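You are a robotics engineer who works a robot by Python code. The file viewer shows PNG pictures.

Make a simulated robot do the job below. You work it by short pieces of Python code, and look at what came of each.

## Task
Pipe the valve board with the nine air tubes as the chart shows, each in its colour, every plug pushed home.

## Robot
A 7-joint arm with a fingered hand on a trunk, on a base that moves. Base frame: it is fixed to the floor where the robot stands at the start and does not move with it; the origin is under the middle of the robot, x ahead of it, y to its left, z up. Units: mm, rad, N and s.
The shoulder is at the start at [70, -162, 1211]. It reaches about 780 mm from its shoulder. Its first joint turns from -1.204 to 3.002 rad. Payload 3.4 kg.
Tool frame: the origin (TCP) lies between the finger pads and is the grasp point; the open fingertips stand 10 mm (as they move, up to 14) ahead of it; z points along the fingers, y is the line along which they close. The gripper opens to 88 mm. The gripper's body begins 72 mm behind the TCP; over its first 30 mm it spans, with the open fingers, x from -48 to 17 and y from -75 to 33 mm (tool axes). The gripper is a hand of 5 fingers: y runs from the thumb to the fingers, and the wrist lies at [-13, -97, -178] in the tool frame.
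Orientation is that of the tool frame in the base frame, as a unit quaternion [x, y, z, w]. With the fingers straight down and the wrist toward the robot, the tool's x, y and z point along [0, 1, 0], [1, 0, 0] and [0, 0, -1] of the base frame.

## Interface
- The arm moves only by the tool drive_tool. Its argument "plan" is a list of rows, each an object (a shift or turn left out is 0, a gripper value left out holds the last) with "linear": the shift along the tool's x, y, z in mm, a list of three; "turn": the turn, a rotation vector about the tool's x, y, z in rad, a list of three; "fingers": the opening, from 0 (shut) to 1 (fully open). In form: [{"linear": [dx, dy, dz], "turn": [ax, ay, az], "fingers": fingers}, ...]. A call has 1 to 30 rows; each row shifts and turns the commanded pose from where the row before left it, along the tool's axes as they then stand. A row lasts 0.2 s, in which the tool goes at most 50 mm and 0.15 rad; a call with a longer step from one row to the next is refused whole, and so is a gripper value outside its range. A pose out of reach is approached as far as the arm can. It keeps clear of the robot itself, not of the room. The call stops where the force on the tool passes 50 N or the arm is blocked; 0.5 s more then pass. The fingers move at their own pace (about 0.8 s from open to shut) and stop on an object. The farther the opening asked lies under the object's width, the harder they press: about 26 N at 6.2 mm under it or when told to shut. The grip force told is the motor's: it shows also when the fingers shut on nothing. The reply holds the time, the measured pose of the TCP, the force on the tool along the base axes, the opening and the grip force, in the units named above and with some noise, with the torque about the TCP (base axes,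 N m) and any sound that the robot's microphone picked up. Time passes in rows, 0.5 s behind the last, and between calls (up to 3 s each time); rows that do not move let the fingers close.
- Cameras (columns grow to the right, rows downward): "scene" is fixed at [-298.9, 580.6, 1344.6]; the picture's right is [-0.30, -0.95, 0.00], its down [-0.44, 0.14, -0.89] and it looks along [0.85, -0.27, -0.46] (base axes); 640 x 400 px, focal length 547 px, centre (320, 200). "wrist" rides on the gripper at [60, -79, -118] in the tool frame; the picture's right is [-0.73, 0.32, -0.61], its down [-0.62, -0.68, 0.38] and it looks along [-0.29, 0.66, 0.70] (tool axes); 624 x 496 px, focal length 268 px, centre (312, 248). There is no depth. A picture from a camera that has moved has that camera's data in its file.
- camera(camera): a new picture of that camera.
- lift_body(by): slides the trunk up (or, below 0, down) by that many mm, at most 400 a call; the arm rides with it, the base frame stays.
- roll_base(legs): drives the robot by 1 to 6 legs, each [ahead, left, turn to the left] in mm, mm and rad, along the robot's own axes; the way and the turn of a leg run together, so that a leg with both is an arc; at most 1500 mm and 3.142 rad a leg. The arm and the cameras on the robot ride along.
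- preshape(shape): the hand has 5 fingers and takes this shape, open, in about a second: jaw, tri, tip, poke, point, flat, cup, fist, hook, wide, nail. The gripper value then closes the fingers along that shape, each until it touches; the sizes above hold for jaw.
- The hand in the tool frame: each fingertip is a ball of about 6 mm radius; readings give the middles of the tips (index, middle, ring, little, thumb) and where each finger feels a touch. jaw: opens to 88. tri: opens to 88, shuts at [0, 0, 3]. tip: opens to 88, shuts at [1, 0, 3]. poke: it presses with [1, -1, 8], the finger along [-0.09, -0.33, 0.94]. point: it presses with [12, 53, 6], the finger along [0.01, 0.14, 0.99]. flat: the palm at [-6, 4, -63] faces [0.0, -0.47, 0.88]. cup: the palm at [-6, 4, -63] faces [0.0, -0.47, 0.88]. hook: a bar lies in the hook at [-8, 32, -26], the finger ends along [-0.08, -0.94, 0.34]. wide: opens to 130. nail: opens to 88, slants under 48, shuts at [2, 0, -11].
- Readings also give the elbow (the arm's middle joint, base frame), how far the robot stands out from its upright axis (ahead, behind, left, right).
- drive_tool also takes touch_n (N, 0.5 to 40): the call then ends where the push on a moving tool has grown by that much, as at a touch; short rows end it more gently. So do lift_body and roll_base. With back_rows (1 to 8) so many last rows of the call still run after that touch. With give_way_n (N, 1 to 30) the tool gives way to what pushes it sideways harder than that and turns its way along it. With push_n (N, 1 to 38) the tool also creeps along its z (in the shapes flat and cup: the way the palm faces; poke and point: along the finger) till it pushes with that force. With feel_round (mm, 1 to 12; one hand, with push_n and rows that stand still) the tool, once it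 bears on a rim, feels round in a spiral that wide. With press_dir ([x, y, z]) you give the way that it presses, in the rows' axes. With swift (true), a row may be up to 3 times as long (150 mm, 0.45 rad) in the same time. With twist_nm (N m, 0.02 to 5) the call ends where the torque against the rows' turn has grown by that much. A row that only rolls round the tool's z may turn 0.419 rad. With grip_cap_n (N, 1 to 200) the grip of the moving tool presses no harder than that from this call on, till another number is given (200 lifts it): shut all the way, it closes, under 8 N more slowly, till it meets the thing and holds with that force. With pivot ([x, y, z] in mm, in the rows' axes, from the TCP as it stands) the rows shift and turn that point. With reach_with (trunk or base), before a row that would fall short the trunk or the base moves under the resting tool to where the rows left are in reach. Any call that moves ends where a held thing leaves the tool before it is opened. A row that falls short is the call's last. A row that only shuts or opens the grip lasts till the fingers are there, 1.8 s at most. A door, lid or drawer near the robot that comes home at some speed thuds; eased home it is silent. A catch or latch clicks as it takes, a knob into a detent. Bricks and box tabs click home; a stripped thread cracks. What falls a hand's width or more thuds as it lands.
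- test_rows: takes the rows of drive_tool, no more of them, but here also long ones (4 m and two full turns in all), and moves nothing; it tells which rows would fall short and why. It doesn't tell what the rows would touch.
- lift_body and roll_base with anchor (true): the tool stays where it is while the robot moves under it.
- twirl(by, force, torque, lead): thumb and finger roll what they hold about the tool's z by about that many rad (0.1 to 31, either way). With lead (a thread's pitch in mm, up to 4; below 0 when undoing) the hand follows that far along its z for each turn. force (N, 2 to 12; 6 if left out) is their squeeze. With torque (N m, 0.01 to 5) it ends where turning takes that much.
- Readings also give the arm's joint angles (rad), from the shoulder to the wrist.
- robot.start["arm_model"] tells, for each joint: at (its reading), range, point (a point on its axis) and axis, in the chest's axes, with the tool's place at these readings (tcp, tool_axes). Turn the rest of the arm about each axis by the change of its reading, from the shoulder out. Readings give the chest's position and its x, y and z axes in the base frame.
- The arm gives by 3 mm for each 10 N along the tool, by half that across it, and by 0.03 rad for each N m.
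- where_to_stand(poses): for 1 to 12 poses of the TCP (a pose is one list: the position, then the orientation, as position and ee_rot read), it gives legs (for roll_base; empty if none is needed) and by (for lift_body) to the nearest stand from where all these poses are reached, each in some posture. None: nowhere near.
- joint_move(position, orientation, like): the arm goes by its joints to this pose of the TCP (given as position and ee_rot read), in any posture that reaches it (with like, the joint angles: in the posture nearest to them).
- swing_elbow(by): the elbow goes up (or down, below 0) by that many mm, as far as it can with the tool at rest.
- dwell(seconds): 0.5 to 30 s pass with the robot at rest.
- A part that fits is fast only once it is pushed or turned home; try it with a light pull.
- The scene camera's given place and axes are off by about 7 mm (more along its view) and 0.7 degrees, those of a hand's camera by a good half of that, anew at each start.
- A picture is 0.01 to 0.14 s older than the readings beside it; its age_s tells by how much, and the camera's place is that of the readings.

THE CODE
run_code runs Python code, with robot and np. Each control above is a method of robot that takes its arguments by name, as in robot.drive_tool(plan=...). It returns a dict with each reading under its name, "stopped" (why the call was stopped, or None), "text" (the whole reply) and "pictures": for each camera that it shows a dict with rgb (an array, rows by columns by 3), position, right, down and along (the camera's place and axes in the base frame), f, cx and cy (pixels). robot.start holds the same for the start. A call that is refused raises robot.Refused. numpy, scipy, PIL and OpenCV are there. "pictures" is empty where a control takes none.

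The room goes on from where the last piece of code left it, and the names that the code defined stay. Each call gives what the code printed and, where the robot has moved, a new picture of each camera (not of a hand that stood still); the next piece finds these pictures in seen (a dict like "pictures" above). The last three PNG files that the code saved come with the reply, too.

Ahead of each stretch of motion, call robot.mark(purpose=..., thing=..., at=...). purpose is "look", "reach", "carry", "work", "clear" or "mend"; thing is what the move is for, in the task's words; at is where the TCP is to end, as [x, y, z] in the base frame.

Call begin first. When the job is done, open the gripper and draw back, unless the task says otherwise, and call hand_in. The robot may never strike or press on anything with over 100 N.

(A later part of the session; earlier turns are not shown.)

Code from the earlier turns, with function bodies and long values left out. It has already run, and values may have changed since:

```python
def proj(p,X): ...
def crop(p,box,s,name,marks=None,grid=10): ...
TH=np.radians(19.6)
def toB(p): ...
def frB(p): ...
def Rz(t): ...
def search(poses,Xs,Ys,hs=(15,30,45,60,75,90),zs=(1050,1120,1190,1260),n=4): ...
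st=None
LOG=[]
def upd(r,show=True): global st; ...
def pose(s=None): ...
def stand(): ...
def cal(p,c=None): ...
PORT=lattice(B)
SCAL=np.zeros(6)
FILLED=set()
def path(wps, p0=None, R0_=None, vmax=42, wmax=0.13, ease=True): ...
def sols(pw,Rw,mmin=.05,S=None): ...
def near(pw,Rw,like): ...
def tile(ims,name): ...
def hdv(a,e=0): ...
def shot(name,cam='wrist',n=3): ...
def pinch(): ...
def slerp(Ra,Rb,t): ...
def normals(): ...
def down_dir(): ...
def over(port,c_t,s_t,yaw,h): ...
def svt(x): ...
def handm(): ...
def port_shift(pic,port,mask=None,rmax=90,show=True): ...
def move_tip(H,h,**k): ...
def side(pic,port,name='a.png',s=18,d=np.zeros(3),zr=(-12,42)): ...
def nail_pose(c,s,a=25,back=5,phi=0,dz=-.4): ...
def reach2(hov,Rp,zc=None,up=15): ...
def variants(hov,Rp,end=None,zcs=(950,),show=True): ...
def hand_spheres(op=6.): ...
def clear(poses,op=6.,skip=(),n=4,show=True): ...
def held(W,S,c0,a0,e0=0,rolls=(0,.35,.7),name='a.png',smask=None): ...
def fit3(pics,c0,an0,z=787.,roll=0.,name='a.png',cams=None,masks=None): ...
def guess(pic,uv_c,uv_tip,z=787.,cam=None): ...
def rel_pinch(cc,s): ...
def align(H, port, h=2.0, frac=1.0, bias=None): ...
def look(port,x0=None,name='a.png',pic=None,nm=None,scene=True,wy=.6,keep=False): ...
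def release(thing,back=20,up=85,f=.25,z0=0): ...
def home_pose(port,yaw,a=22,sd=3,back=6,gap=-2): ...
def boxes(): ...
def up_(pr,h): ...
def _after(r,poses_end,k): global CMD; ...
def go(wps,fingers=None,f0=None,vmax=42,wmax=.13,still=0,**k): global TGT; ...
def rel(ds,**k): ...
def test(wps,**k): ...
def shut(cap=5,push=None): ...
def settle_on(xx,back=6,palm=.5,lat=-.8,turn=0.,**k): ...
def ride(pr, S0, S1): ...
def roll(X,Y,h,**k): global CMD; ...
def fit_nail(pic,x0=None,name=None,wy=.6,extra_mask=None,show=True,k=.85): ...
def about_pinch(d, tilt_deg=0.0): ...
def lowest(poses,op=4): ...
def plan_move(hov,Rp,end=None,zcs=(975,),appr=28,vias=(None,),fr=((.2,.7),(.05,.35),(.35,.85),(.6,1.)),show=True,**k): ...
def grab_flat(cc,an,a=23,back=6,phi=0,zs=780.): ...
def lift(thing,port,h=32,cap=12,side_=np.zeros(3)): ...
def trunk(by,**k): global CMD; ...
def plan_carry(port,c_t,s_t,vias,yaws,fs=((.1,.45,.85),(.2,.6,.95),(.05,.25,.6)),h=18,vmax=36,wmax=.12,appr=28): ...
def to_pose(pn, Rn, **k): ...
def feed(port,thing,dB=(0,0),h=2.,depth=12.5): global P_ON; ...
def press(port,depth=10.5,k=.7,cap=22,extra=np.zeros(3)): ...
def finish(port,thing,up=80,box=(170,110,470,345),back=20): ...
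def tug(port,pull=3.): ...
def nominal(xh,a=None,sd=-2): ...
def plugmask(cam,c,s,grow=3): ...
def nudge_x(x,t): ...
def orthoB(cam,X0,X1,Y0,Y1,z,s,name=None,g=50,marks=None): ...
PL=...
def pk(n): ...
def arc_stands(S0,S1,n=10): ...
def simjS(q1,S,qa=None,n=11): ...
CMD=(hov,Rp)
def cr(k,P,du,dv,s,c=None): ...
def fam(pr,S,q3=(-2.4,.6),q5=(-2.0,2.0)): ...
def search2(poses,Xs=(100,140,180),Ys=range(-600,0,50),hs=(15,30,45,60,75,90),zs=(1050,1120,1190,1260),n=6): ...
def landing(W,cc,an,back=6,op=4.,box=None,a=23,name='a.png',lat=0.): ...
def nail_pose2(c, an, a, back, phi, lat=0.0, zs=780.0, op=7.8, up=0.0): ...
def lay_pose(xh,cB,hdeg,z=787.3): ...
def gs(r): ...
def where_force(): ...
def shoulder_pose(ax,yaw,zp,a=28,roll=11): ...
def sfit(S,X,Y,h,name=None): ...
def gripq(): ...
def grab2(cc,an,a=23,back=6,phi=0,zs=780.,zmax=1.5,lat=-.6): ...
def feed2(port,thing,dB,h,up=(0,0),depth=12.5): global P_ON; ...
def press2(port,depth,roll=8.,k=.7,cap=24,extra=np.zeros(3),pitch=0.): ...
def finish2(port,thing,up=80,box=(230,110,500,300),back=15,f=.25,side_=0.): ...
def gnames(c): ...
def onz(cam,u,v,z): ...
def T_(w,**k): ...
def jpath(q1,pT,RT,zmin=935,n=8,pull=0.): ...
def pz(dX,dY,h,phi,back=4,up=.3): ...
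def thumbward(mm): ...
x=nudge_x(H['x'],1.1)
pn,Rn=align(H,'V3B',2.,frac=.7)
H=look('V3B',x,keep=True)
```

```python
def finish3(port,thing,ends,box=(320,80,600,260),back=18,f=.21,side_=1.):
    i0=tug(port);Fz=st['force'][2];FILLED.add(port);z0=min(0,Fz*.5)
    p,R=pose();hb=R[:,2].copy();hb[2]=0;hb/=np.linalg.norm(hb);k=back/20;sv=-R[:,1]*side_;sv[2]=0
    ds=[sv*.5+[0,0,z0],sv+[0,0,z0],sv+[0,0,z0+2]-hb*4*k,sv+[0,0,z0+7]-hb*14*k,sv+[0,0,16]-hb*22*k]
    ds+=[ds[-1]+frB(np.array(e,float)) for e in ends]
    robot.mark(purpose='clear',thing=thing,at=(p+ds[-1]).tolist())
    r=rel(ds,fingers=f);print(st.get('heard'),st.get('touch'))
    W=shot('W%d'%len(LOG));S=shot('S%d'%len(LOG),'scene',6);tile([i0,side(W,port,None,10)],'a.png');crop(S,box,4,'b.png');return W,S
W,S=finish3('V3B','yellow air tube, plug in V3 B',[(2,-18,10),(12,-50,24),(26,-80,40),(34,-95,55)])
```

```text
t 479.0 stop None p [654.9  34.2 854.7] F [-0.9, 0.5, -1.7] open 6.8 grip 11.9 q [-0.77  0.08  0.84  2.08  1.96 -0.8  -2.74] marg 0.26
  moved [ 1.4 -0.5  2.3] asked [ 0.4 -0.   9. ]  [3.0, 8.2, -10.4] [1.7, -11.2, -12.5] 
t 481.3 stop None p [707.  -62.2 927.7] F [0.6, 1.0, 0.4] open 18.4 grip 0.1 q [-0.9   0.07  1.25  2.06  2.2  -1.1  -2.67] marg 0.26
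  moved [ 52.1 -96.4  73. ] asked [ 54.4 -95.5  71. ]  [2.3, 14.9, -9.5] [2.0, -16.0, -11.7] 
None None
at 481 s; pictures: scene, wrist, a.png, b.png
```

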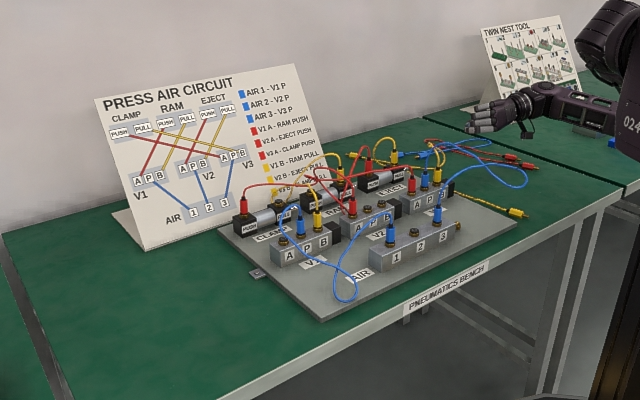

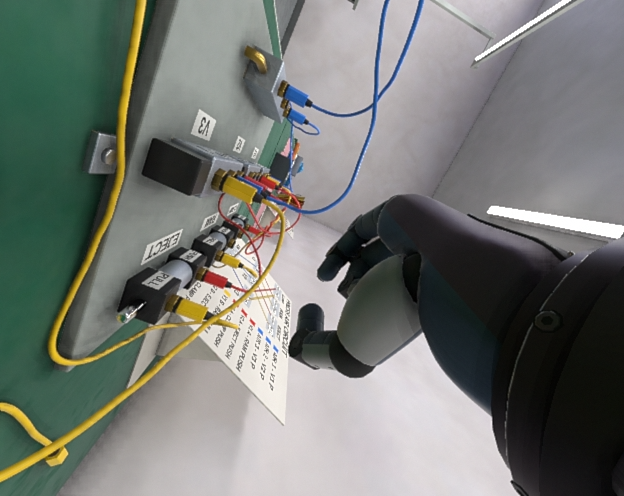

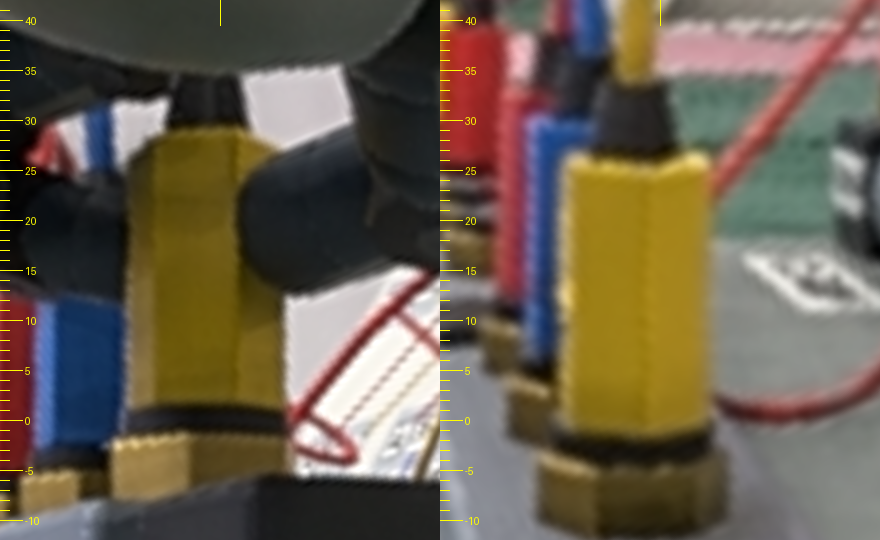

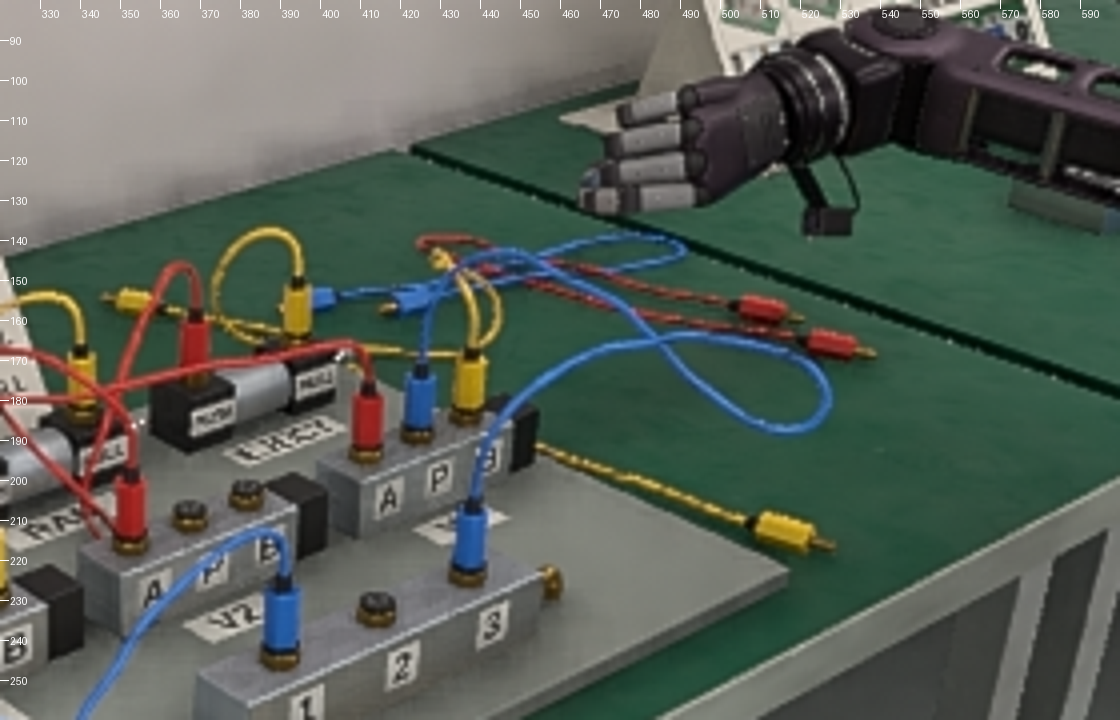

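```python
SC=cal(S,SCAL);print(toB(onz(SC,353.5,155,787)).round(),toB(onz(SC,346,154,787)).round(),toB(onz(SC,362,157.5,784)).round())
c,an=sfit(S,*toB(onz(SC,353.5,155,787))[:2],35,name='a.png')
print(W['position'].round())
orthoB(cal(W),600,1040,-420,-120,783,2,'b.png')
```

```text
[ 810. -530.  787.] [ 830. -525.  787.] [ 786. -533.  784.]
lying [ 935.6 -214.5] heading 37.3 cost 32.2
  bench [ 809.5 -515.9  787. ] 17.7
[ 699. -212.  892.]
at 481 s; pictures: a.png, b.png
```

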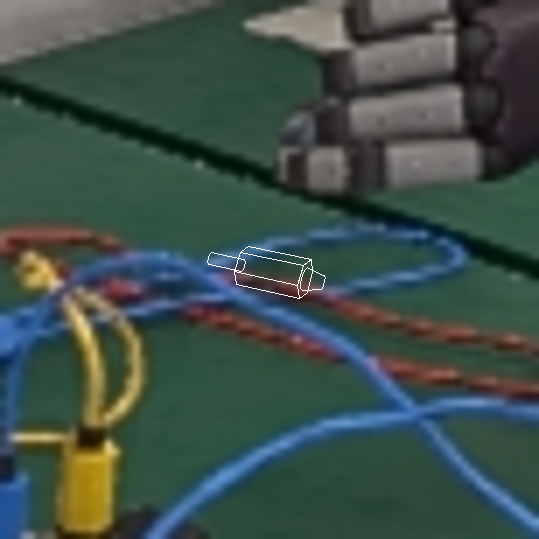

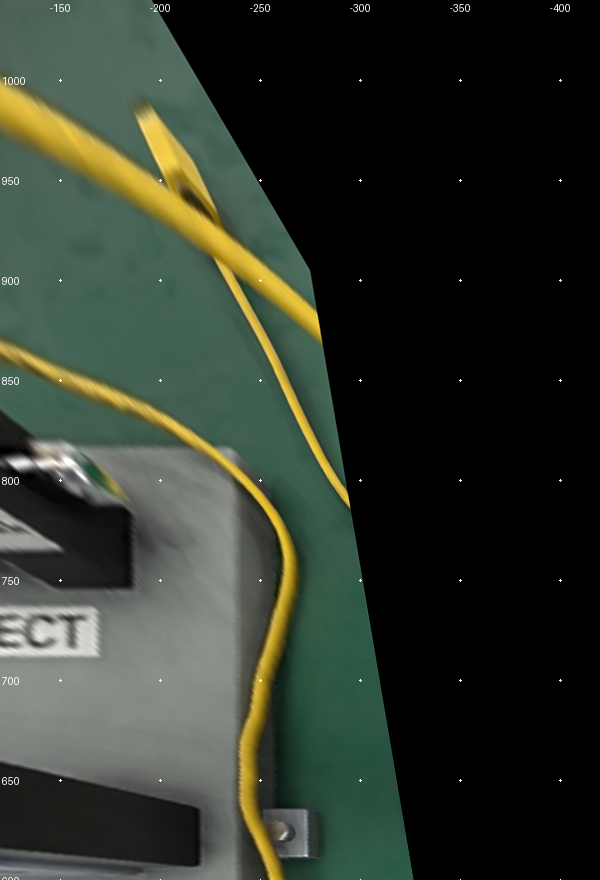

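```python
c,an=sfit(S,941,-228,25,name='a.png')
c,an=fit3([S,W],c,an,cams=[cal(S,SCAL),cal(W)],masks=[None,None],name='b.png');print(toB(c).round(1),np.degrees(an-TH))
g,Rp=nail_pose(c,hdv(an),23,6);clear([(g,Rp),(g+[0,0,100],Rp)],op=8,n=6)
for yaw in(110,114,118,122,126):
    print(yaw);clear([home_pose('CLpull',yaw,a=18)],op=0,skip=('CLpull',),n=6)
```

```text
lying [965.9 100.9] heading 70.3 cost 21.8
  bench [ 943.8 -229.   787. ] 50.7
lying [959.2  98.7] heading 75.2 cost 27.0
[ 936.7 -228.8  787. ] 55.573267226550485
  clearance [(-0.0, 'table', 'ttip', 0), (42.0, 'EJpullboot', 'wrist', 0), (49.0, 'EJpull', 'wrist', 0), (71.9, 'EJ', 'wrist', 0), (74.6, 'board', 'thenar', 0), (82.2, 'chart', 'cam', 0)]
110
  clearance [(1.5, 'V2', 'cam', 0), (7.1, 'V2Aboot', 'cuff', 0), (8.7, 'V2P', 'cam', 0), (18.0, 'CL', 'iDIP', 0), (18.0, 'V2A', 'cuff', 0), (20.3, 'board', 'cam', 0)]
114
  clearance [(9.9, 'V2', 'cam', 0), (13.9, 'V2Aboot', 'cuff', 0), (17.5, 'V2P', 'cam', 0), (18.0, 'CL', 'iDIP', 0), (20.3, 'board', 'cam', 0), (22.7, 'V2A', 'cuff', 0)]
118
  clearance [(18.0, 'CL', 'iDIP', 0), (18.7, 'V2', 'cam', 0), (20.3, 'board', 'cam', 0), (21.7, 'V2Aboot', 'cuff', 0), (26.6, 'V2P', 'cam', 0), (27.4, 'RAMpush', 'tbase', 0)]
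122
  clearance [(18.0, 'CL', 'iDIP', 0), (20.3, 'board', 'cam', 0), (21.4, 'RAM', 'cam', 0), (25.8, 'RAMpush', 'tbase', 0), (28.1, 'V2', 'cam', 0), (30.0, 'V2Aboot', 'cuff', 0)]
126
  clearance [(11.8, 'RAM', 'cam', 0), (18.0, 'CL', 'iDIP', 0), (20.3, 'RAMpull', 'cam', 0), (20.3, 'board', 'cam', 0), (24.6, 'RAMpush', 'tbase', 0), (25.8, 'RAMpullboot', 'cam', 0)]
at 481 s; pictures: a.png, b.png
```

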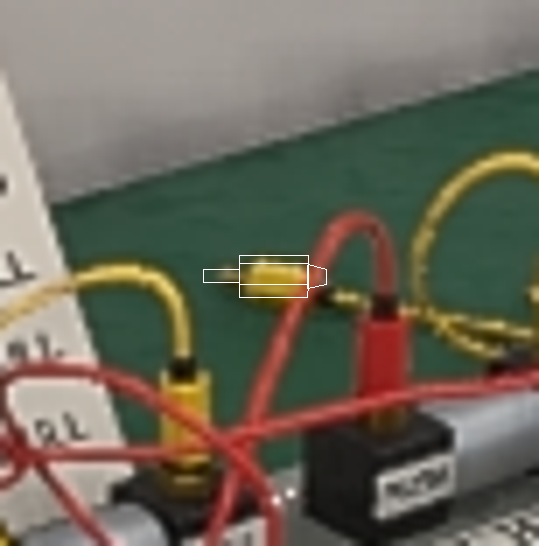

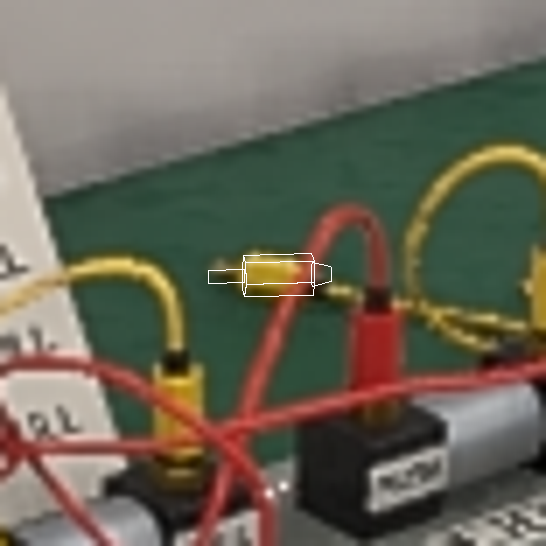

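```python
PL['y3']=(945,-222,26);g,Rp=pk('y3');clear([(g,Rp),(g+[0,0,100],Rp)],op=8,n=6)
hp=home_pose('CLpull',120,a=18)
print(stand(),st['joint angles'])
search([(g,Rp),hp],(140,181),range(-350,60,50),hs=(0,15,30,45,60,75,90),zs=(1080,1120,1170,1220,1260),n=10)
print('pick only');search([(g,Rp)],(181,),(-290,-200,-100),hs=(15,30,45,68,90),zs=(1080,1120,1170,1220),n=10)
print('port only');search([hp],(181,),(-290,-200,-100,0),hs=(15,30,45,68,90),zs=(1080,1120,1170,1220,1260),n=10)
```

```text
clearance [(-0.0, 'table', 'ttip', 0), (41.8, 'EJpullboot', 'wrist', 0), (48.8, 'chart', 'cam', 0), (49.6, 'EJpull', 'wrist', 0), (57.6, 'EJpushboot', 'wrist', 0), (62.6, 'EJpush', 'wrist', 0)]
(np.float64(180.737595754355), np.float64(-290.4586226658375), np.float64(1.1899154666091114), 1167.4) [-0.895, 0.073, 1.248, 2.058, 2.203, -1.105, -2.667]
   (0.77, 181, -300, 90, 1080, [0.78, 0.77])
   (0.75, 181, -200, 60, 1120, [0.75, 0.78])
   (0.73, 181, -300, 75, 1080, [0.73, 0.84])
   (0.73, 181, -350, 75, 1080, [0.73, 0.99])
   (0.71, 181, -250, 90, 1120, [0.71, 0.72])
   (0.71, 181, -300, 75, 1120, [0.71, 0.93])
   (0.7, 181, -250, 75, 1120, [0.7, 0.79])
   (0.7, 181, -250, 75, 1080, [0.71, 0.7])
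   (0.69, 181, -200, 60, 1080, [0.74, 0.69])
   (0.69, 181, -250, 60, 1120, [0.69, 0.91])
pick only
   (0.79, 181, -100, 68, 1080, [0.79])
   (0.77, 181, -100, 68, 1120, [0.77])
   (0.77, 181, -200, 90, 1080, [0.77])
   (0.77, 181, -290, 90, 1080, [0.77])
   (0.74, 181, -200, 68, 1080, [0.74])
   (0.74, 181, -290, 68, 1080, [0.74])
   (0.72, 181, -290, 68, 1120, [0.72])
   (0.71, 181, -200, 68, 1120, [0.71])
   (0.7, 181, -200, 90, 1120, [0.7])
   (0.69, 181, -290, 90, 1120, [0.69])
port only
   (1.07, 181, -200, 45, 1170, [1.07])
   (1.07, 181, -290, 68, 1170, [1.07])
   (1.06, 181, 0, 45, 1260, [1.06])
   (1.03, 181, 0, 15, 1170, [1.03])
   (1.02, 181, 0, 30, 1220, [1.02])
   (1.02, 181, -200, 68, 1220, [1.02])
   (1.01, 181, -100, 45, 1220, [1.01])
   (1.01, 181, -100, 30, 1170, [1.01])
   (1.0, 181, -290, 45, 1080, [1.0])
   (0.99, 181, -100, 45, 1260, [0.99])
at 481 s; pictures: none, as the robot has not moved
```

```python
S0=stand()
for nm,pr in(('pick',(g,Rp)),('port',hp)):
  for z in (1167,1130):
    Q,e,m=sols(*pr,S=(S0[0],S0[1],S0[2],z),mmin=0.25)
    print(nm,z,len(Q))
    for i in np.argsort(Q[:,2])[::max(1,len(Q)//8)]: print('   ',Q[i].round(2),toB(e[i]).round(),m[i].round(2))
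w=plan_move(g+[0,0,26],Rp,[(g,Rp)],zcs=(985,),appr=50,vias=(None,(0,-60)))
```

```text
pick 1167 46
    [ 1.25  1.2  -2.23  0.9   1.17 -0.87  2.66] [ 659. -276. 1108.] 0.34
    [ 0.97  1.24 -1.73  0.9  -2.16  0.97 -0.56] [ 655. -294. 1091.] 0.44
    [ 0.53  1.2  -0.95  0.9  -2.44  1.11 -0.7 ] [ 644. -313. 1060.] 0.3
    [ 0.47  0.56  0.84  0.9  -0.62 -1.15  1.59] [ 572. -231.  952.] 0.27
    [ 0.62  0.47  1.13  0.9   2.24  1.02 -1.7 ] [ 566. -194.  960.] 0.39
    [ 0.73  0.43  1.32  0.9  -1.09 -0.92  1.36] [ 567. -171.  972.] 0.5
    [ 0.9   0.42  1.61  0.9  -1.38 -0.74  1.28] [ 574. -145.  998.] 0.67
    [ 1.01  0.43  1.8   0.9  -1.6  -0.62  1.26] [ 582. -134. 1020.] 0.76
    [ 1.18  0.49  2.09  0.9  -2.02 -0.44  1.35] [ 597. -129. 1054.] 0.47
    [ 1.27  0.55  2.28  0.9   0.71  0.35 -1.6 ] [ 609. -133. 1076.] 0.28
pick 1130 36
    [ 1.36  1.3  -2.16  1.04  1.06 -0.99  2.62] [ 662. -302. 1093.] 0.38
    [ 0.89  1.33 -1.47  1.04  0.89 -1.11  2.53] [ 657. -320. 1070.] 0.3
    [ 0.6   0.47  1.05  1.04 -0.8  -1.16  1.38] [ 566. -196.  921.] 0.26
    [ 0.72  0.42  1.23  1.04 -0.98 -1.05  1.28] [ 564. -168.  934.] 0.37
    [ 0.85  0.39  1.41  1.04  1.98  0.92 -1.94] [ 567. -145.  952.] 0.49
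    [ 0.98  0.39  1.6   1.04  1.8   0.79 -2.  ] [ 572. -126.  976.] 0.62
    [ 1.11  0.4   1.78  1.04  1.6   0.65 -2.03] [ 580. -115. 1002.] 0.76
    [ 1.23  0.44  1.96  1.04 -1.78 -0.51  1.14] [ 591. -110. 1030.] 0.6
    [ 1.35  0.49  2.14  1.04  1.03  0.38 -1.89] [ 603. -114. 1058.] 0.42
port 1167 40
    [ 1.35  1.01 -2.16  1.43 -0.78 -0.65  1.16] [ 651. -214. 1111.] 0.4
    [ 1.06  1.06 -1.7   1.43  2.38  0.52 -2.23] [ 648. -241. 1078.] 0.48
    [ 0.6   1.01 -0.99  1.43 -0.56 -0.34  0.39] [ 629. -269. 1024.] 1.07
    [ 0.27  0.69 -0.21  1.43  0.47 -0.31 -1.17] [ 566. -272.  940.] 1.09
    [ 0.25  0.45  0.11  1.43  0.74 -0.48 -1.76] [ 518. -246.  906.] 0.85
    [ 0.29  0.3   0.31  1.43 -2.36  0.61  1.12] [ 487. -220.  894.] 0.5
    [ 0.39  0.08  0.6   1.43 -2.4   0.8   0.81] [ 446. -171.  893.] 0.46
    [ 0.5  -0.04  0.81  1.43 -2.47  0.92  0.62] [ 425. -136.  905.] 0.37
port 1130 38
    [ 1.49  1.06 -2.24  1.53 -0.67 -0.62  1.06] [ 657. -224. 1100.] 0.33
    [ 1.16  1.13 -1.74  1.53 -0.6  -0.51  0.77] [ 656. -252. 1063.] 0.83
    [ 0.78  1.11 -1.19  1.53 -0.43 -0.41  0.38] [ 645. -271. 1023.] 0.98
    [ 0.34  0.87 -0.41  1.53  0.22 -0.36 -0.69] [ 603. -283.  944.] 0.98
    [ 0.26  0.63 -0.06  1.53 -2.57  0.48  1.79] [ 557. -267.  896.] 0.29
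    [ 0.27  0.46  0.14  1.53 -2.48  0.6   1.48] [ 524. -244.  873.] 0.38
    [ 0.31  0.3   0.33  1.53 -2.45  0.72  1.23] [ 491. -215.  860.] 0.41
    [ 0.38  0.15  0.51  1.53 -2.48  0.84  1.01] [ 461. -181.  858.] 0.39
    [ 0.48  0.01  0.71  1.53 -2.53  0.96  0.81] [ 435. -144.  866.] 0.34
    [ 0.6  -0.1   0.92  1.53 -2.6   1.06  0.62] [ 416. -106.  884.] 0.26
985 None 0.2 0.7 27 would fall short: row 9, 10, 11, 12, 13, 14, 15, 16, 17, 18, 19, 20, 21, 22, 23, 24 (row 9: joint 1, 6 at its end (1 is at the sho
985 None 0.05 0.35 27 would fall short: row 8, 9, 10, 11, 12, 13, 14, 15, 16, 17, 18, 19, 20, 21, 22, 23, 24 (row 8: joint 6, 7 at its end (1 is at the 
985 None 0.35 0.85 28 would fall short: row 9, 10, 11, 12, 13, 14, 15, 16, 17, 18, 19, 20, 21, 23, 24, 25 (row 9: joint 1, 6 at its end (1 is at the sho
985 None 0.6 1.0 28 would fall short: row 8, 9, 10, 11, 12, 13, 14, 15, 16, 17, 18, 19, 20, 21, 22, 24, 25, 26 (row 8: joint 1, 6 at its end (1 is at 
985 (0, -60) 0.2 0.7 27 would fall short: row 8, 9, 10, 11, 12, 13, 14, 15, 16, 17, 18, 19, 20, 21, 22, 23, 24 (row 8: joint 1, 6 at its end (1 is at the 
985 (0, -60) 0.05 0.35 27 would fall short: row 7, 8, 9, 10, 11, 12, 13, 14, 15, 16, 17, 18, 19, 20, 21, 22, 23, 24 (row 7: joint 1, 6, 7 at its end (1 is a
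985 (0, -60) 0.35 0.85 28 would fall short: row 8, 9, 10, 11, 12, 13, 14, 15, 16, 17, 18, 19, 20, 21, 22, 23, 24, 25 (row 8: joint 1, 6 at its end (1 is at 
985 (0, -60) 0.6 1.0 28 would fall short: row 8, 9, 10, 11, 12, 13, 14, 15, 16, 17, 18, 19, 20, 21, 22, 24, 25, 26 (row 8: joint 1, 6 at its end (1 is at
at 481 s; pictures: scene, wrist
```

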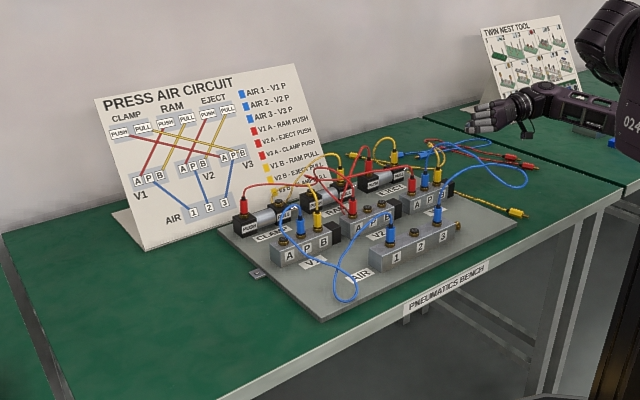

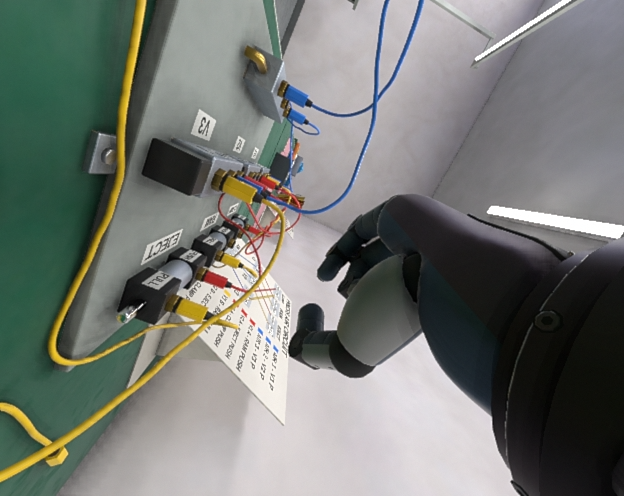

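```python
hov=g+[0,0,120]
for like in([0.97,1.24,-1.73,0.9,.98,-0.97,2.58],[0.97,1.24,-1.73,0.9,-2.16,0.97,-0.56],[1.01,0.43,1.8,0.9,1.54,0.62,-1.88],[1.01,0.43,1.8,0.9,-1.6,-0.62,1.26]):
    q1=near(hov,Rp,np.array(like));print(q1.round(2));simjS(q1,stand(),n=9)
```

```text
[ 1.5   1.47 -1.92  1.23  0.92 -1.28  2.46]
0.0 [ 644. -293.  930.] low 891.0 chart 309.0 elbow [ 314. -520.  969.] wrist [ 573. -476.  980.] tilt 74.0
0.12 [ 604. -136.  872.] low 840.0 chart 215.0 elbow [ 389. -460.  914.] wrist [ 619. -333.  917.] tilt 57.0
0.25 [536. -20. 860.] low 823.0 chart 219.0 elbow [ 462. -389.  896.] wrist [ 633. -190.  912.] tilt 47.0
0.38 [487.  37. 852.] low 828.0 chart 241.0 elbow [ 528. -323.  914.] wrist [628. -81. 938.] tilt 40.0
0.5 [492.  55. 835.] low 831.0 chart 241.0 elbow [ 584. -276.  959.] wrist [626. -17. 968.] tilt 39.0
0.62 [563.  50. 816.] low 791.0 chart 179.0 elbow [ 625. -255. 1019.] wrist [651.   5. 994.] tilt 40.0
0.75 [689.  14. 818.] low 792.0 chart 84.0 elbow [ 651. -263. 1080.] wrist [ 704.  -13. 1019.] tilt 31.0
0.88 [834. -75. 851.] low 839.0 chart 19.0 elbow [ 662. -296. 1129.] wrist [ 771.  -73. 1044.] tilt 12.0
1.0 [ 943. -222.  898.] low 896.0 chart 74.0 elbow [ 658. -346. 1154.] wrist [ 827. -170. 1056.] tilt 23.0
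[ 1.5   1.47 -1.92  1.23 -2.22  1.28 -0.68]
0.0 [ 644. -293.  930.] low 891.0 chart 309.0 elbow [ 314. -520.  969.] wrist [ 573. -476.  980.] tilt 74.0
0.12 [ 697. -162.  840.] low 825.0 chart 163.0 elbow [ 389. -460.  914.] wrist [ 619. -333.  917.] tilt 67.0
0.25 [730. -24. 847.] low 824.0 chart 88.0 elbow [ 462. -389.  896.] wrist [ 633. -190.  912.] tilt 78.0
0.38 [725.  97. 932.] low 872.0 chart 139.0 elbow [ 528. -323.  914.] wrist [628. -81. 938.] tilt 103.0
0.5 [ 658.  177. 1018.] low 945.0 chart 173.0 elbow [ 584. -276.  959.] wrist [627. -17. 968.] tilt 128.0
0.62 [ 591.  198. 1009.] low 938.0 chart 194.0 elbow [ 625. -255. 1019.] wrist [651.   5. 994.] tilt 123.0
0.75 [633. 147. 917.] low 868.0 chart 166.0 elbow [ 651. -263. 1080.] wrist [ 704.  -13. 1019.] tilt 87.0
0.88 [793.   3. 857.] low 823.0 chart 18.0 elbow [ 662. -296. 1129.] wrist [ 771.  -73. 1044.] tilt 45.0
1.0 [ 943. -222.  898.] low 896.0 chart 74.0 elbow [ 658. -346. 1154.] wrist [ 827. -170. 1056.] tilt 23.0
[ 1.31  0.36  1.7   1.23  1.58  0.73 -2.22]
0.0 [ 644. -293.  930.] low 891.0 chart 309.0 elbow [ 314. -520.  969.] wrist [ 573. -476.  980.] tilt 74.0
0.12 [ 737. -294.  954.] low 874.0 chart 247.0 elbow [ 348. -466.  916.] wrist [ 607. -450.  957.] tilt 84.0
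0.25 [ 812. -316.  979.] low 868.0 chart 230.0 elbow [ 386. -401.  882.] wrist [ 642. -420.  941.] tilt 90.0
0.38 [ 867. -349.  990.] low 874.0 chart 254.0 elbow [ 427. -331.  869.] wrist [ 676. -384.  932.] tilt 88.0
0.5 [ 904. -377.  979.] low 890.0 chart 235.0 elbow [ 466. -262.  879.] wrist [ 710. -344.  932.] tilt 78.0
0.62 [ 927. -385.  950.] low 905.0 chart 186.0 elbow [ 503. -198.  910.] wrist [ 743. -300.  942.] tilt 64.0
0.75 [ 939. -361.  915.] low 879.0 chart 141.0 elbow [ 536. -145.  958.] wrist [ 774. -254.  965.] tilt 47.0
0.88 [ 944. -304.  892.] low 872.0 chart 102.0 elbow [ 562. -107. 1021.] wrist [ 803. -210. 1003.] tilt 31.0
1.0 [ 943. -222.  898.] low 896.0 chart 74.0 elbow [ 581.  -86. 1092.] wrist [ 827. -170. 1056.] tilt 23.0
[ 1.31  0.36  1.7   1.23 -1.56 -0.73  0.92]
0.0 [ 644. -293.  930.] low 891.0 chart 309.0 elbow [ 314. -520.  969.] wrist [ 573. -476.  980.] tilt 74.0
0.12 [ 717. -299.  879.] low 866.0 chart 234.0 elbow [ 348. -466.  916.] wrist [ 607. -450.  957.] tilt 62.0
0.25 [ 784. -311.  845.] low 831.0 chart 200.0 elbow [ 386. -401.  882.] wrist [ 642. -420.  941.] tilt 51.0
0.38 [ 835. -322.  822.] low 804.0 chart 213.0 elbow [ 427. -331.  869.] wrist [ 676. -384.  932.] tilt 39.0
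0.5 [ 870. -322.  808.] low 788.0 chart 219.0 elbow [ 466. -262.  879.] wrist [ 710. -344.  931.] tilt 28.0
0.62 [ 892. -309.  804.] low 787.0 chart 177.0 elbow [ 503. -198.  910.] wrist [ 743. -300.  942.] tilt 19.0
0.75 [ 907. -284.  815.] low 804.0 chart 130.0 elbow [ 536. -145.  958.] wrist [ 774. -254.  965.] tilt 15.0
0.88 [ 923. -253.  845.] low 840.0 chart 93.0 elbow [ 562. -107. 1021.] wrist [ 803. -209. 1002.] tilt 17.0
1.0 [ 943. -222.  898.] low 896.0 chart 74.0 elbow [ 581.  -86. 1092.] wrist [ 827. -170. 1056.] tilt 23.0
at 481 s; pictures: none, as the robot has not moved
```

```python
def yawof(R): y=toB(R[:,1]);return np.degrees(np.arctan2(y[1],y[0]))
def turnR(Ra,Rb,t,sgn,tt=None):
    d=(yawof(Rb)-yawof(Ra))%360;d=d if sgn>0 else d-360
    return Rz(np.radians(d)*t)@slerp(Ra,Rz(-np.radians(d))@Rb,t if tt is None else tt)
B=lambda *v:frB(np.array(v,float))
robot.mark(purpose='reach',thing='yellow air tube, plug for CLAMP PULL',at=g.tolist())
trunk(95)
p,R=CMD;hov=g+[0,0,26+95]
for ts,tts in(((.25,.55,.85),(.25,.55,.85)),((.3,.6,.9),(.5,.8,1)),((.15,.45,.8),(.1,.4,.8))):
    w=[(B(740,-320,1020),turnR(R,Rp,ts[0],-1,tts[0])),(B(840,-320,1000),turnR(R,Rp,ts[1],-1,tts[1])),(B(920,-260,950),turnR(R,Rp,ts[2],-1,tts[2])),(hov,Rp)]
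    if T_(w,wmax=.14): clear(path(w,*CMD),op=8);break
```

```text
t 483.0 stop None p [ 708.4  -60.5 1021.8] F [-0.1, 0.1, 0.5] open 18.4 grip 0.2 q [-0.89  0.07  1.25  2.06  2.19 -1.11 -2.66] marg 0.26
27 every row is in reach
  clearance [(56.3, 'chart', 'cam', 28), (121.0, 'table', 'ttip', 28), (134.7, 'EJpullboot', 'cuff', 28), (146.6, 'EJpull', 'palm3', 28)]
at 483 s; pictures: scene, wrist
```

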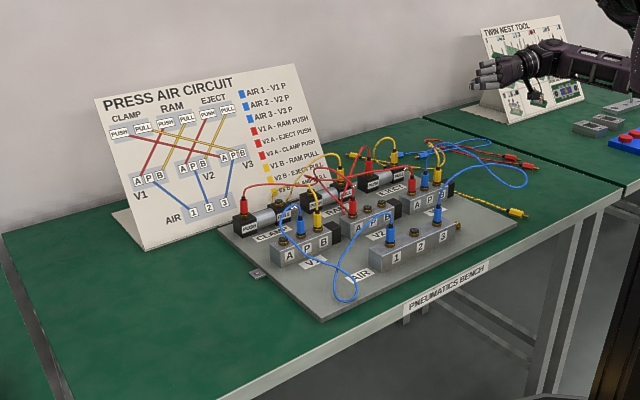

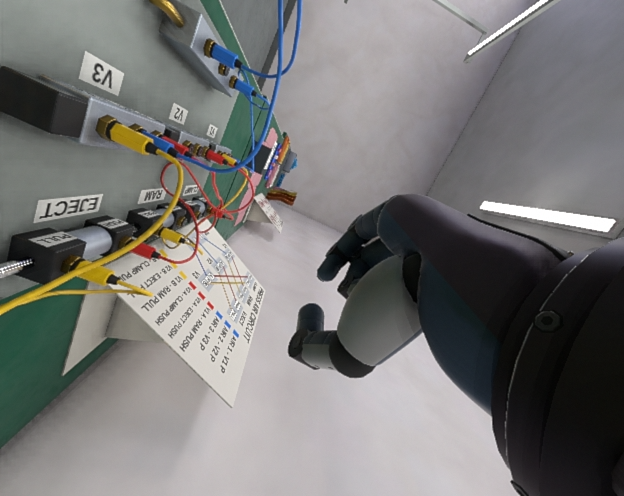

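```python
go(w,fingers=.27,wmax=.14)
W=shot('W%d'%len(LOG));cc,an=fit3([W],frB(np.array([945,-222,787.])),np.radians(26)+TH,name='a.png');print(toB(cc).round(1),np.degrees(an-TH))
orthoB(cal(W),820,1040,-320,-120,785,4,'b.png')
```

```text
t 489.2 stop None p [963.8 105.9 898. ] F [-0.5, 0.8, 0.0] open 23.1 grip 0.1 q [ 0.17  0.96  0.09  1.05  0.17 -1.37  2.08] marg 0.04
  err [0.8 1.1 1.2] [3. 0. 6.] elbow [ 612. -323. 1093.] 
lying [963.3 107.6] heading 25.6 cost 38.8
[ 943.6 -221.7  787. ] 6.004668692129645
at 489 s; pictures: scene, wrist, a.png, b.png
```

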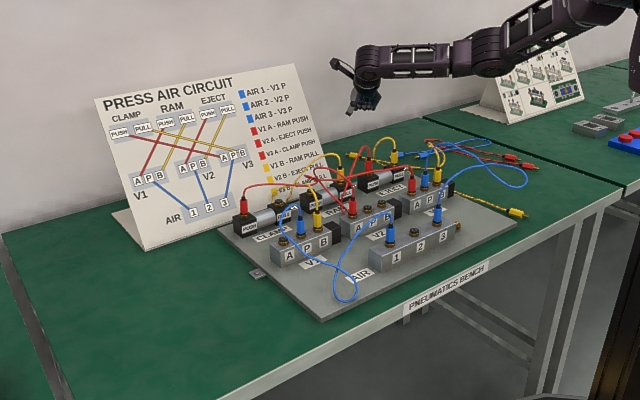

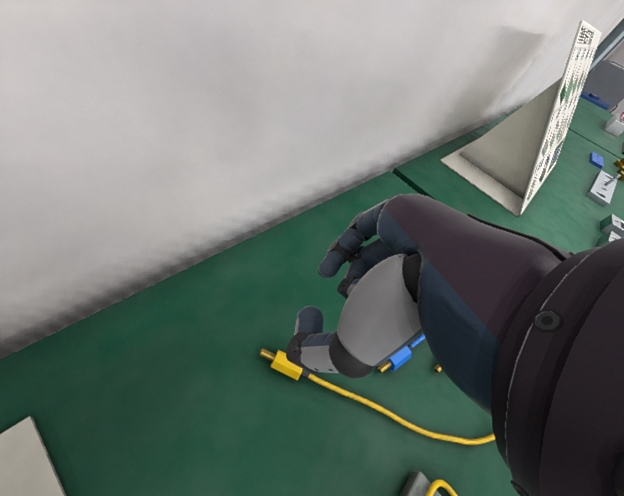

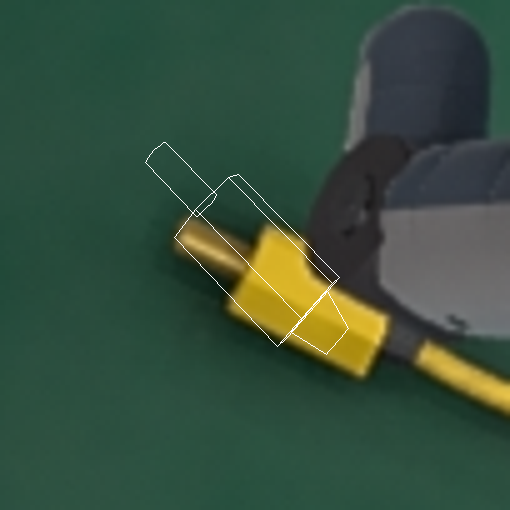

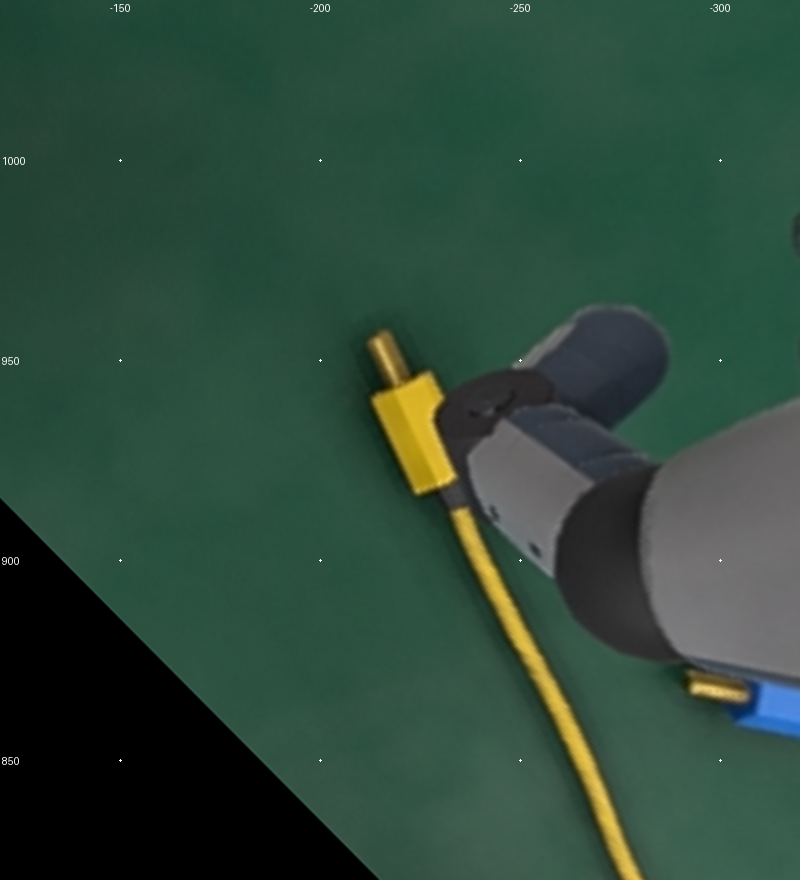

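```python
cc,an=fit3([W],B(932,-223,787.),np.radians(24)+TH,name='a.png');print(toB(cc).round(1),np.degrees(an-TH))
g,Rp=nail_pose(cc,hdv(an),23,6);robot.mark(purpose='reach',thing='yellow air tube, plug for CLAMP PULL',at=g.tolist())
r=upd(robot.swing_elbow(by=70));CMD=pose();print(toB(np.array(st['elbow'])).round())
```

```text
lying [953.1 100.5] heading 44.3 cost 14.5
[ 931.6 -225.   787. ] 24.71366036276769
t 490.6 stop None p [963.2 104.  900. ] F [-0.1, -1.3, 0.2] open 23.1 grip 0.0 q [ 0.37  1.26 -0.7   1.06  0.65 -1.23  2.42] marg 0.19
[ 646. -338. 1166.]
at 491 s; pictures: scene, wrist, a.png
```

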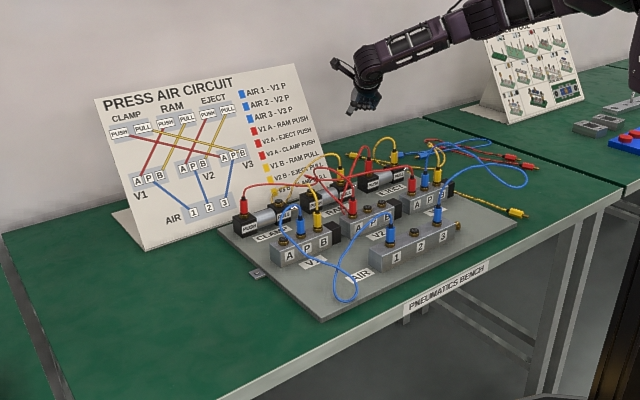

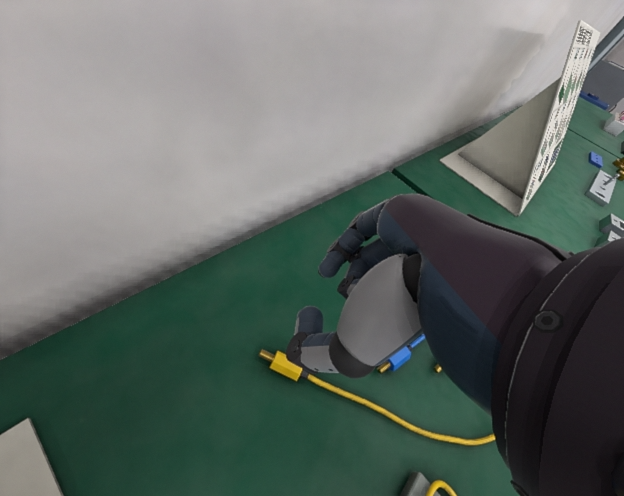

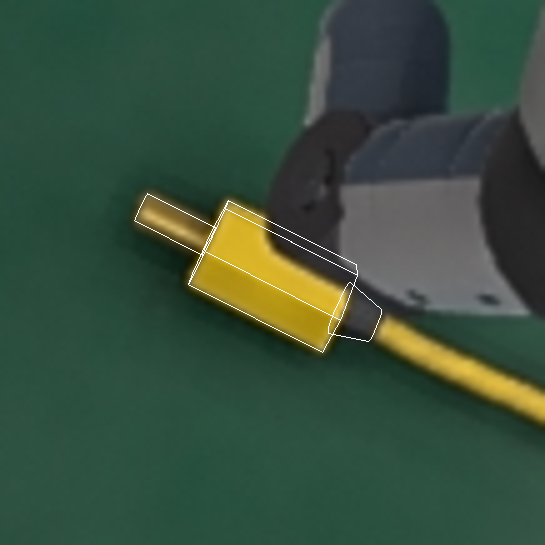

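```python
trunk(-65)
if T_([(g+[0,0,26],Rp),(g,Rp)],vmax=20):
    go([(g+[0,0,26],Rp)],vmax=20)
    W=shot('W%d'%len(LOG));cc,an=fit3([W],cc,an,name='b.png');print(toB(cc).round(1),np.degrees(an-TH));landing(W,cc,an,op=7.8)
```

```text
t 491.9 stop None p [962.4 104.  834.9] F [-0.4, 0.3, 0.2] open 23.1 grip 0.1 q [ 0.37  1.26 -0.7   1.06  0.65 -1.23  2.42] marg 0.19
5 every row is in reach
t 493.0 stop None p [951.5  98.  799.8] F [-0.3, 0.5, 0.6] open 23.1 grip 0.0 q [ 0.35  1.19 -0.72  1.    0.61 -1.2   2.48] marg 0.21
  err [ 0.1  0.5 -2. ] [-1. -1. -4.] elbow [ 641. -327. 1082.] 
lying [951.5  99.3] heading 44.7 cost 15.7
[ 929.6 -225.7  787. ] 25.125674930856523
at 493 s; pictures: scene, wrist, b.png, a.png
```

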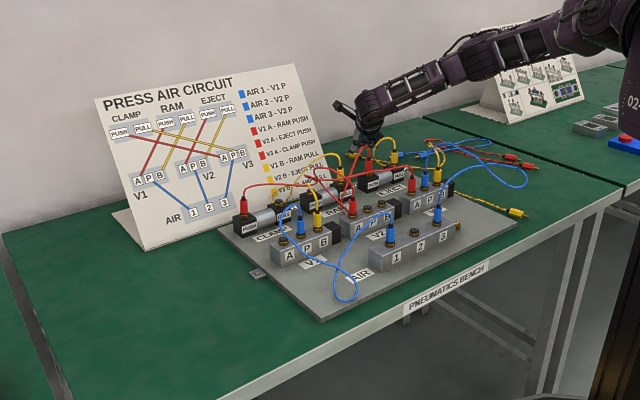

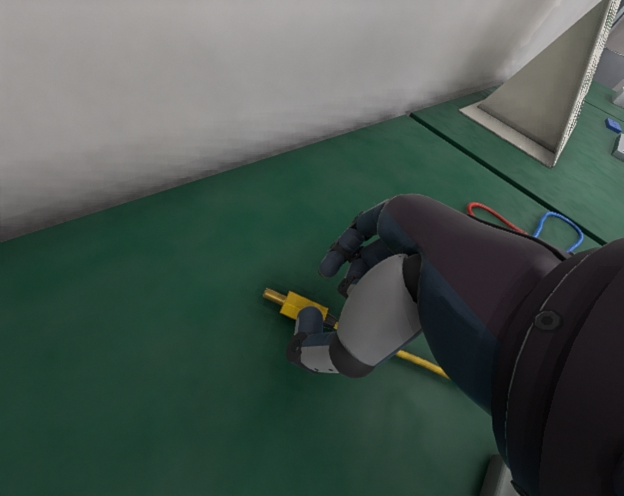

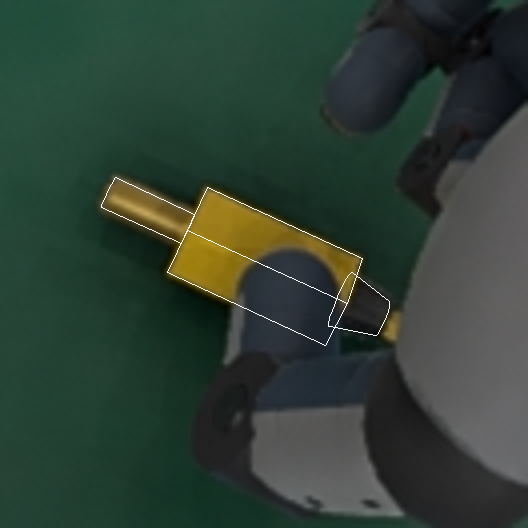

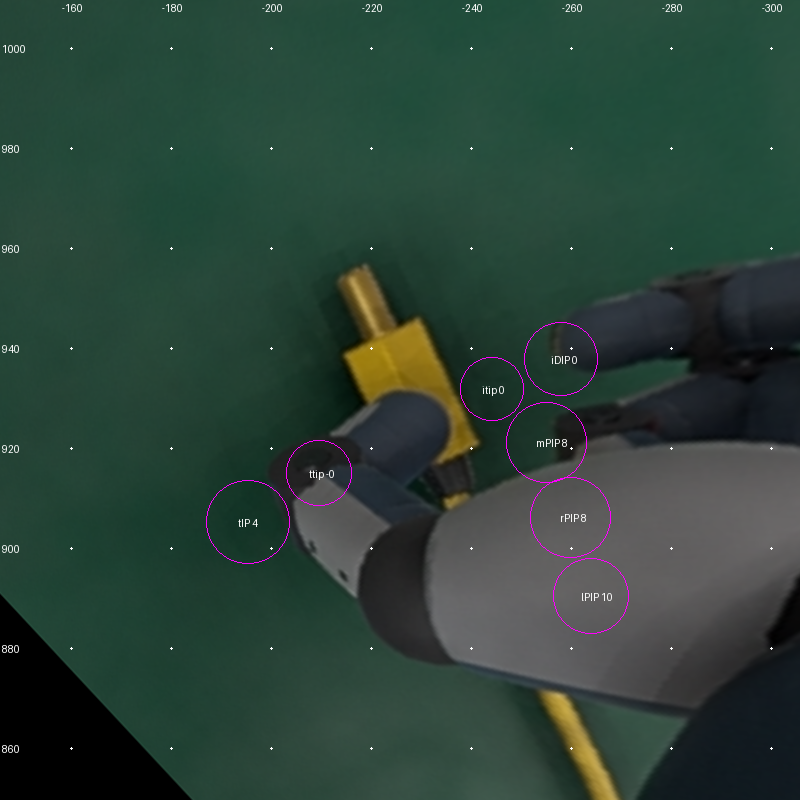

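```python
ok=grab2(cc,an);print(ok,pinch())
if ok or pinch()[2]<788.2:
    xh=lift('yellow air tube, plug for CLAMP PULL','CLpull');print(gripq(),xh)
```

```text
t 494.1 stop None p [949.2  97.2 777.2] F [-0.2, 0.1, -0.4] open 23.1 grip 0.1 q [ 0.35  1.13 -0.72  0.93  0.58 -1.16  2.48] marg 0.26
  err [-0.1  0.5  0.4] [ 1. -1.  0.] elbow [ 635. -322. 1070.] 
pinch along -5.3 lat -0.2 up 1.4 tips z [np.float64(787.4), np.float64(789.3)]
t 494.8 stop None p [947.7  96.3 775.7] F [0.7, 1.5, 0.8] open 23.6 grip 0.0 q [ 0.35  1.13 -0.72  0.93  0.57 -1.15  2.48] marg 0.26
pinch along -7.4 lat -0.1 up 0.1 tips z [np.float64(786.4), np.float64(787.8)]
[[-1.8, 14.4, -5.4], None, None, None, None]
t 496.4 stop None p [948.9  97.1 775.3] F [0.4, 0.8, 3.0] open 12.5 grip 4.6 q [ 0.35  1.13 -0.72  0.92  0.57 -1.15  2.48] marg 0.27
   [3.1, 11.2, -10.9] [3.4, -14.5, -12.8]
   index centre [  3.1  11.2 -10.9] z 786.5 touch-centre (tool) [-1.7 -2.3 -0.4] elev -6.0
   thumb centre [  3.4 -14.5 -12.8] z 788.4 touch-centre (tool) [-2.2  4.7  3.6] elev -41.0
sum of normals -47.29471543419371
False [946.56  97.11 787.48]
t 497.7 stop None p [947.7  97.7 805. ] F [0.2, -0.1, 0.3] open 10.1 grip 5.6 q [ 0.33  1.21 -0.7   1.05  0.61 -1.22  2.49] marg 0.2
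  moved [-1.2  0.6 29.7] asked [ 0.  0. 32.]  [2.7, 9.4, -9.6] [2.3, -13.9, -11.6] 
   index centre [ 2.7  9.4 -9.6] z 814.9 touch-centre (tool) [ 0.  -3.  -2.1] elev 32.0
   thumb centre [  2.3 -13.9 -11.6] z 816.6 touch-centre (tool) [-0.9  5.3  0.7] elev -11.0
held c [ 9.5 -1.1 -9.4] a 22.5 side -0.5 roll 16.0 ahead 7.0 off [-0.9  1.6] cost [np.float64(9.9), np.float64(9.9), np.float64(10.1), np.float64(10.2)] tips [[34.0, -1.4, 0.7], [34.0, -1.4, 0.7], [34.6, -2.1, -0.3]]
   ray correction 1.5
21.24831281144369 [ 8.99 -0.33 -8.3   0.39 -0.01  0.28]
at 498 s; pictures: scene, wrist, a.png
```

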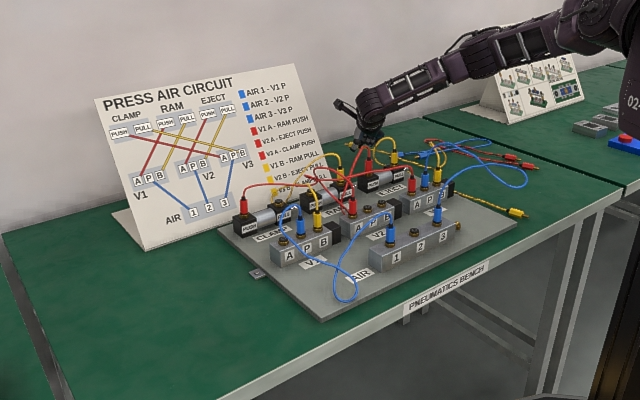

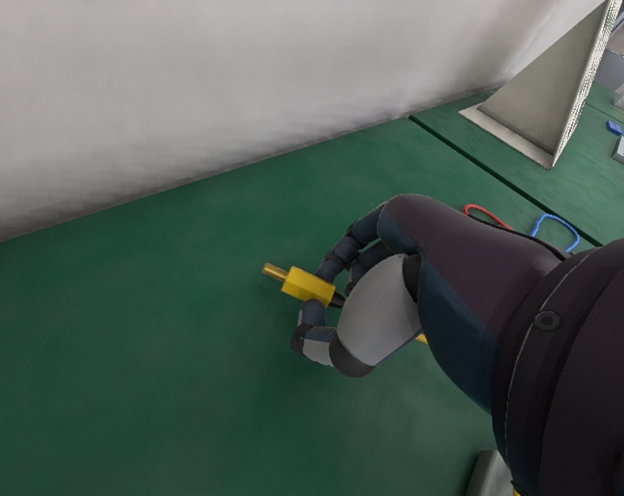

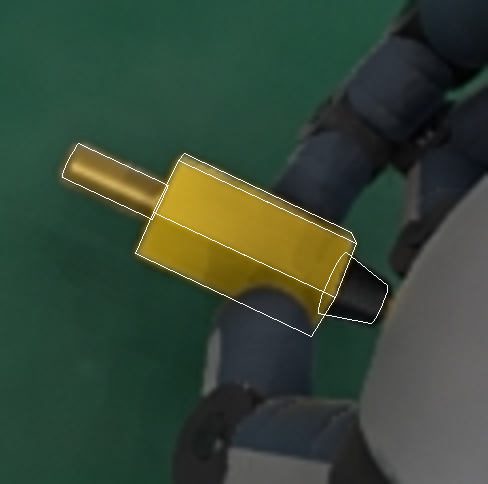

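```python
S=shot('S%d'%len(LOG),'scene',8);SC=cal(S,SCAL);crop(S,(220,125,420,265),6,'b.png',marks=proj(SC,np.array([PORT['CLpull'],PORT['RAMpush'],PORT['V2P'],PORT['V2B'],PORT['V1A']])))
c_t,s_t=nominal(xh,18);ph,Ri=over('CLpull',c_t,s_t,120,18);p,R=CMD
print(toB(ph).round(),yawof(R),yawof(Ri))
for ts in((.05,.3,.65,.92),(.1,.45,.8,1.),(.02,.2,.5,.85)):
    w=[(B(900,-235,900),turnR(R,Ri,ts[0],1)),(B(830,-190,985),turnR(R,Ri,ts[1],1)),(B(760,-40,1005),turnR(R,Ri,ts[2],1)),(B(755,105,995),turnR(R,Ri,ts[3],1)),(ph+[0,0,70],Ri)]
    if T_(w+[(ph-[0,0,34],Ri)],vmax=36,wmax=.125): clear(path(w,*CMD),op=0);print(lowest(path(w,*CMD),0));break
```

```text
[759. 136. 888.] -64.84957696876455 119.99999999999999
29 every row is in reach
  clearance [(52.5, 'table', 'ttip', 0), (55.2, 'chart', 'cam', 0), (61.2, 'RAMpullboot', 'cam', 29), (65.1, 'V2Aboot', 'cam', 29)]
[9999.  982. 1019. 1033. 1025. 1039. 1053. 1029. 1020.  993.  994.  992.  994.  995.  997.  999. 1001. 1003. 1005. 1005. 1003. 1001.  999.  992.  983.  974.
  967.  945.  921.  910.]
at 498 s; pictures: scene, wrist, b.png
```

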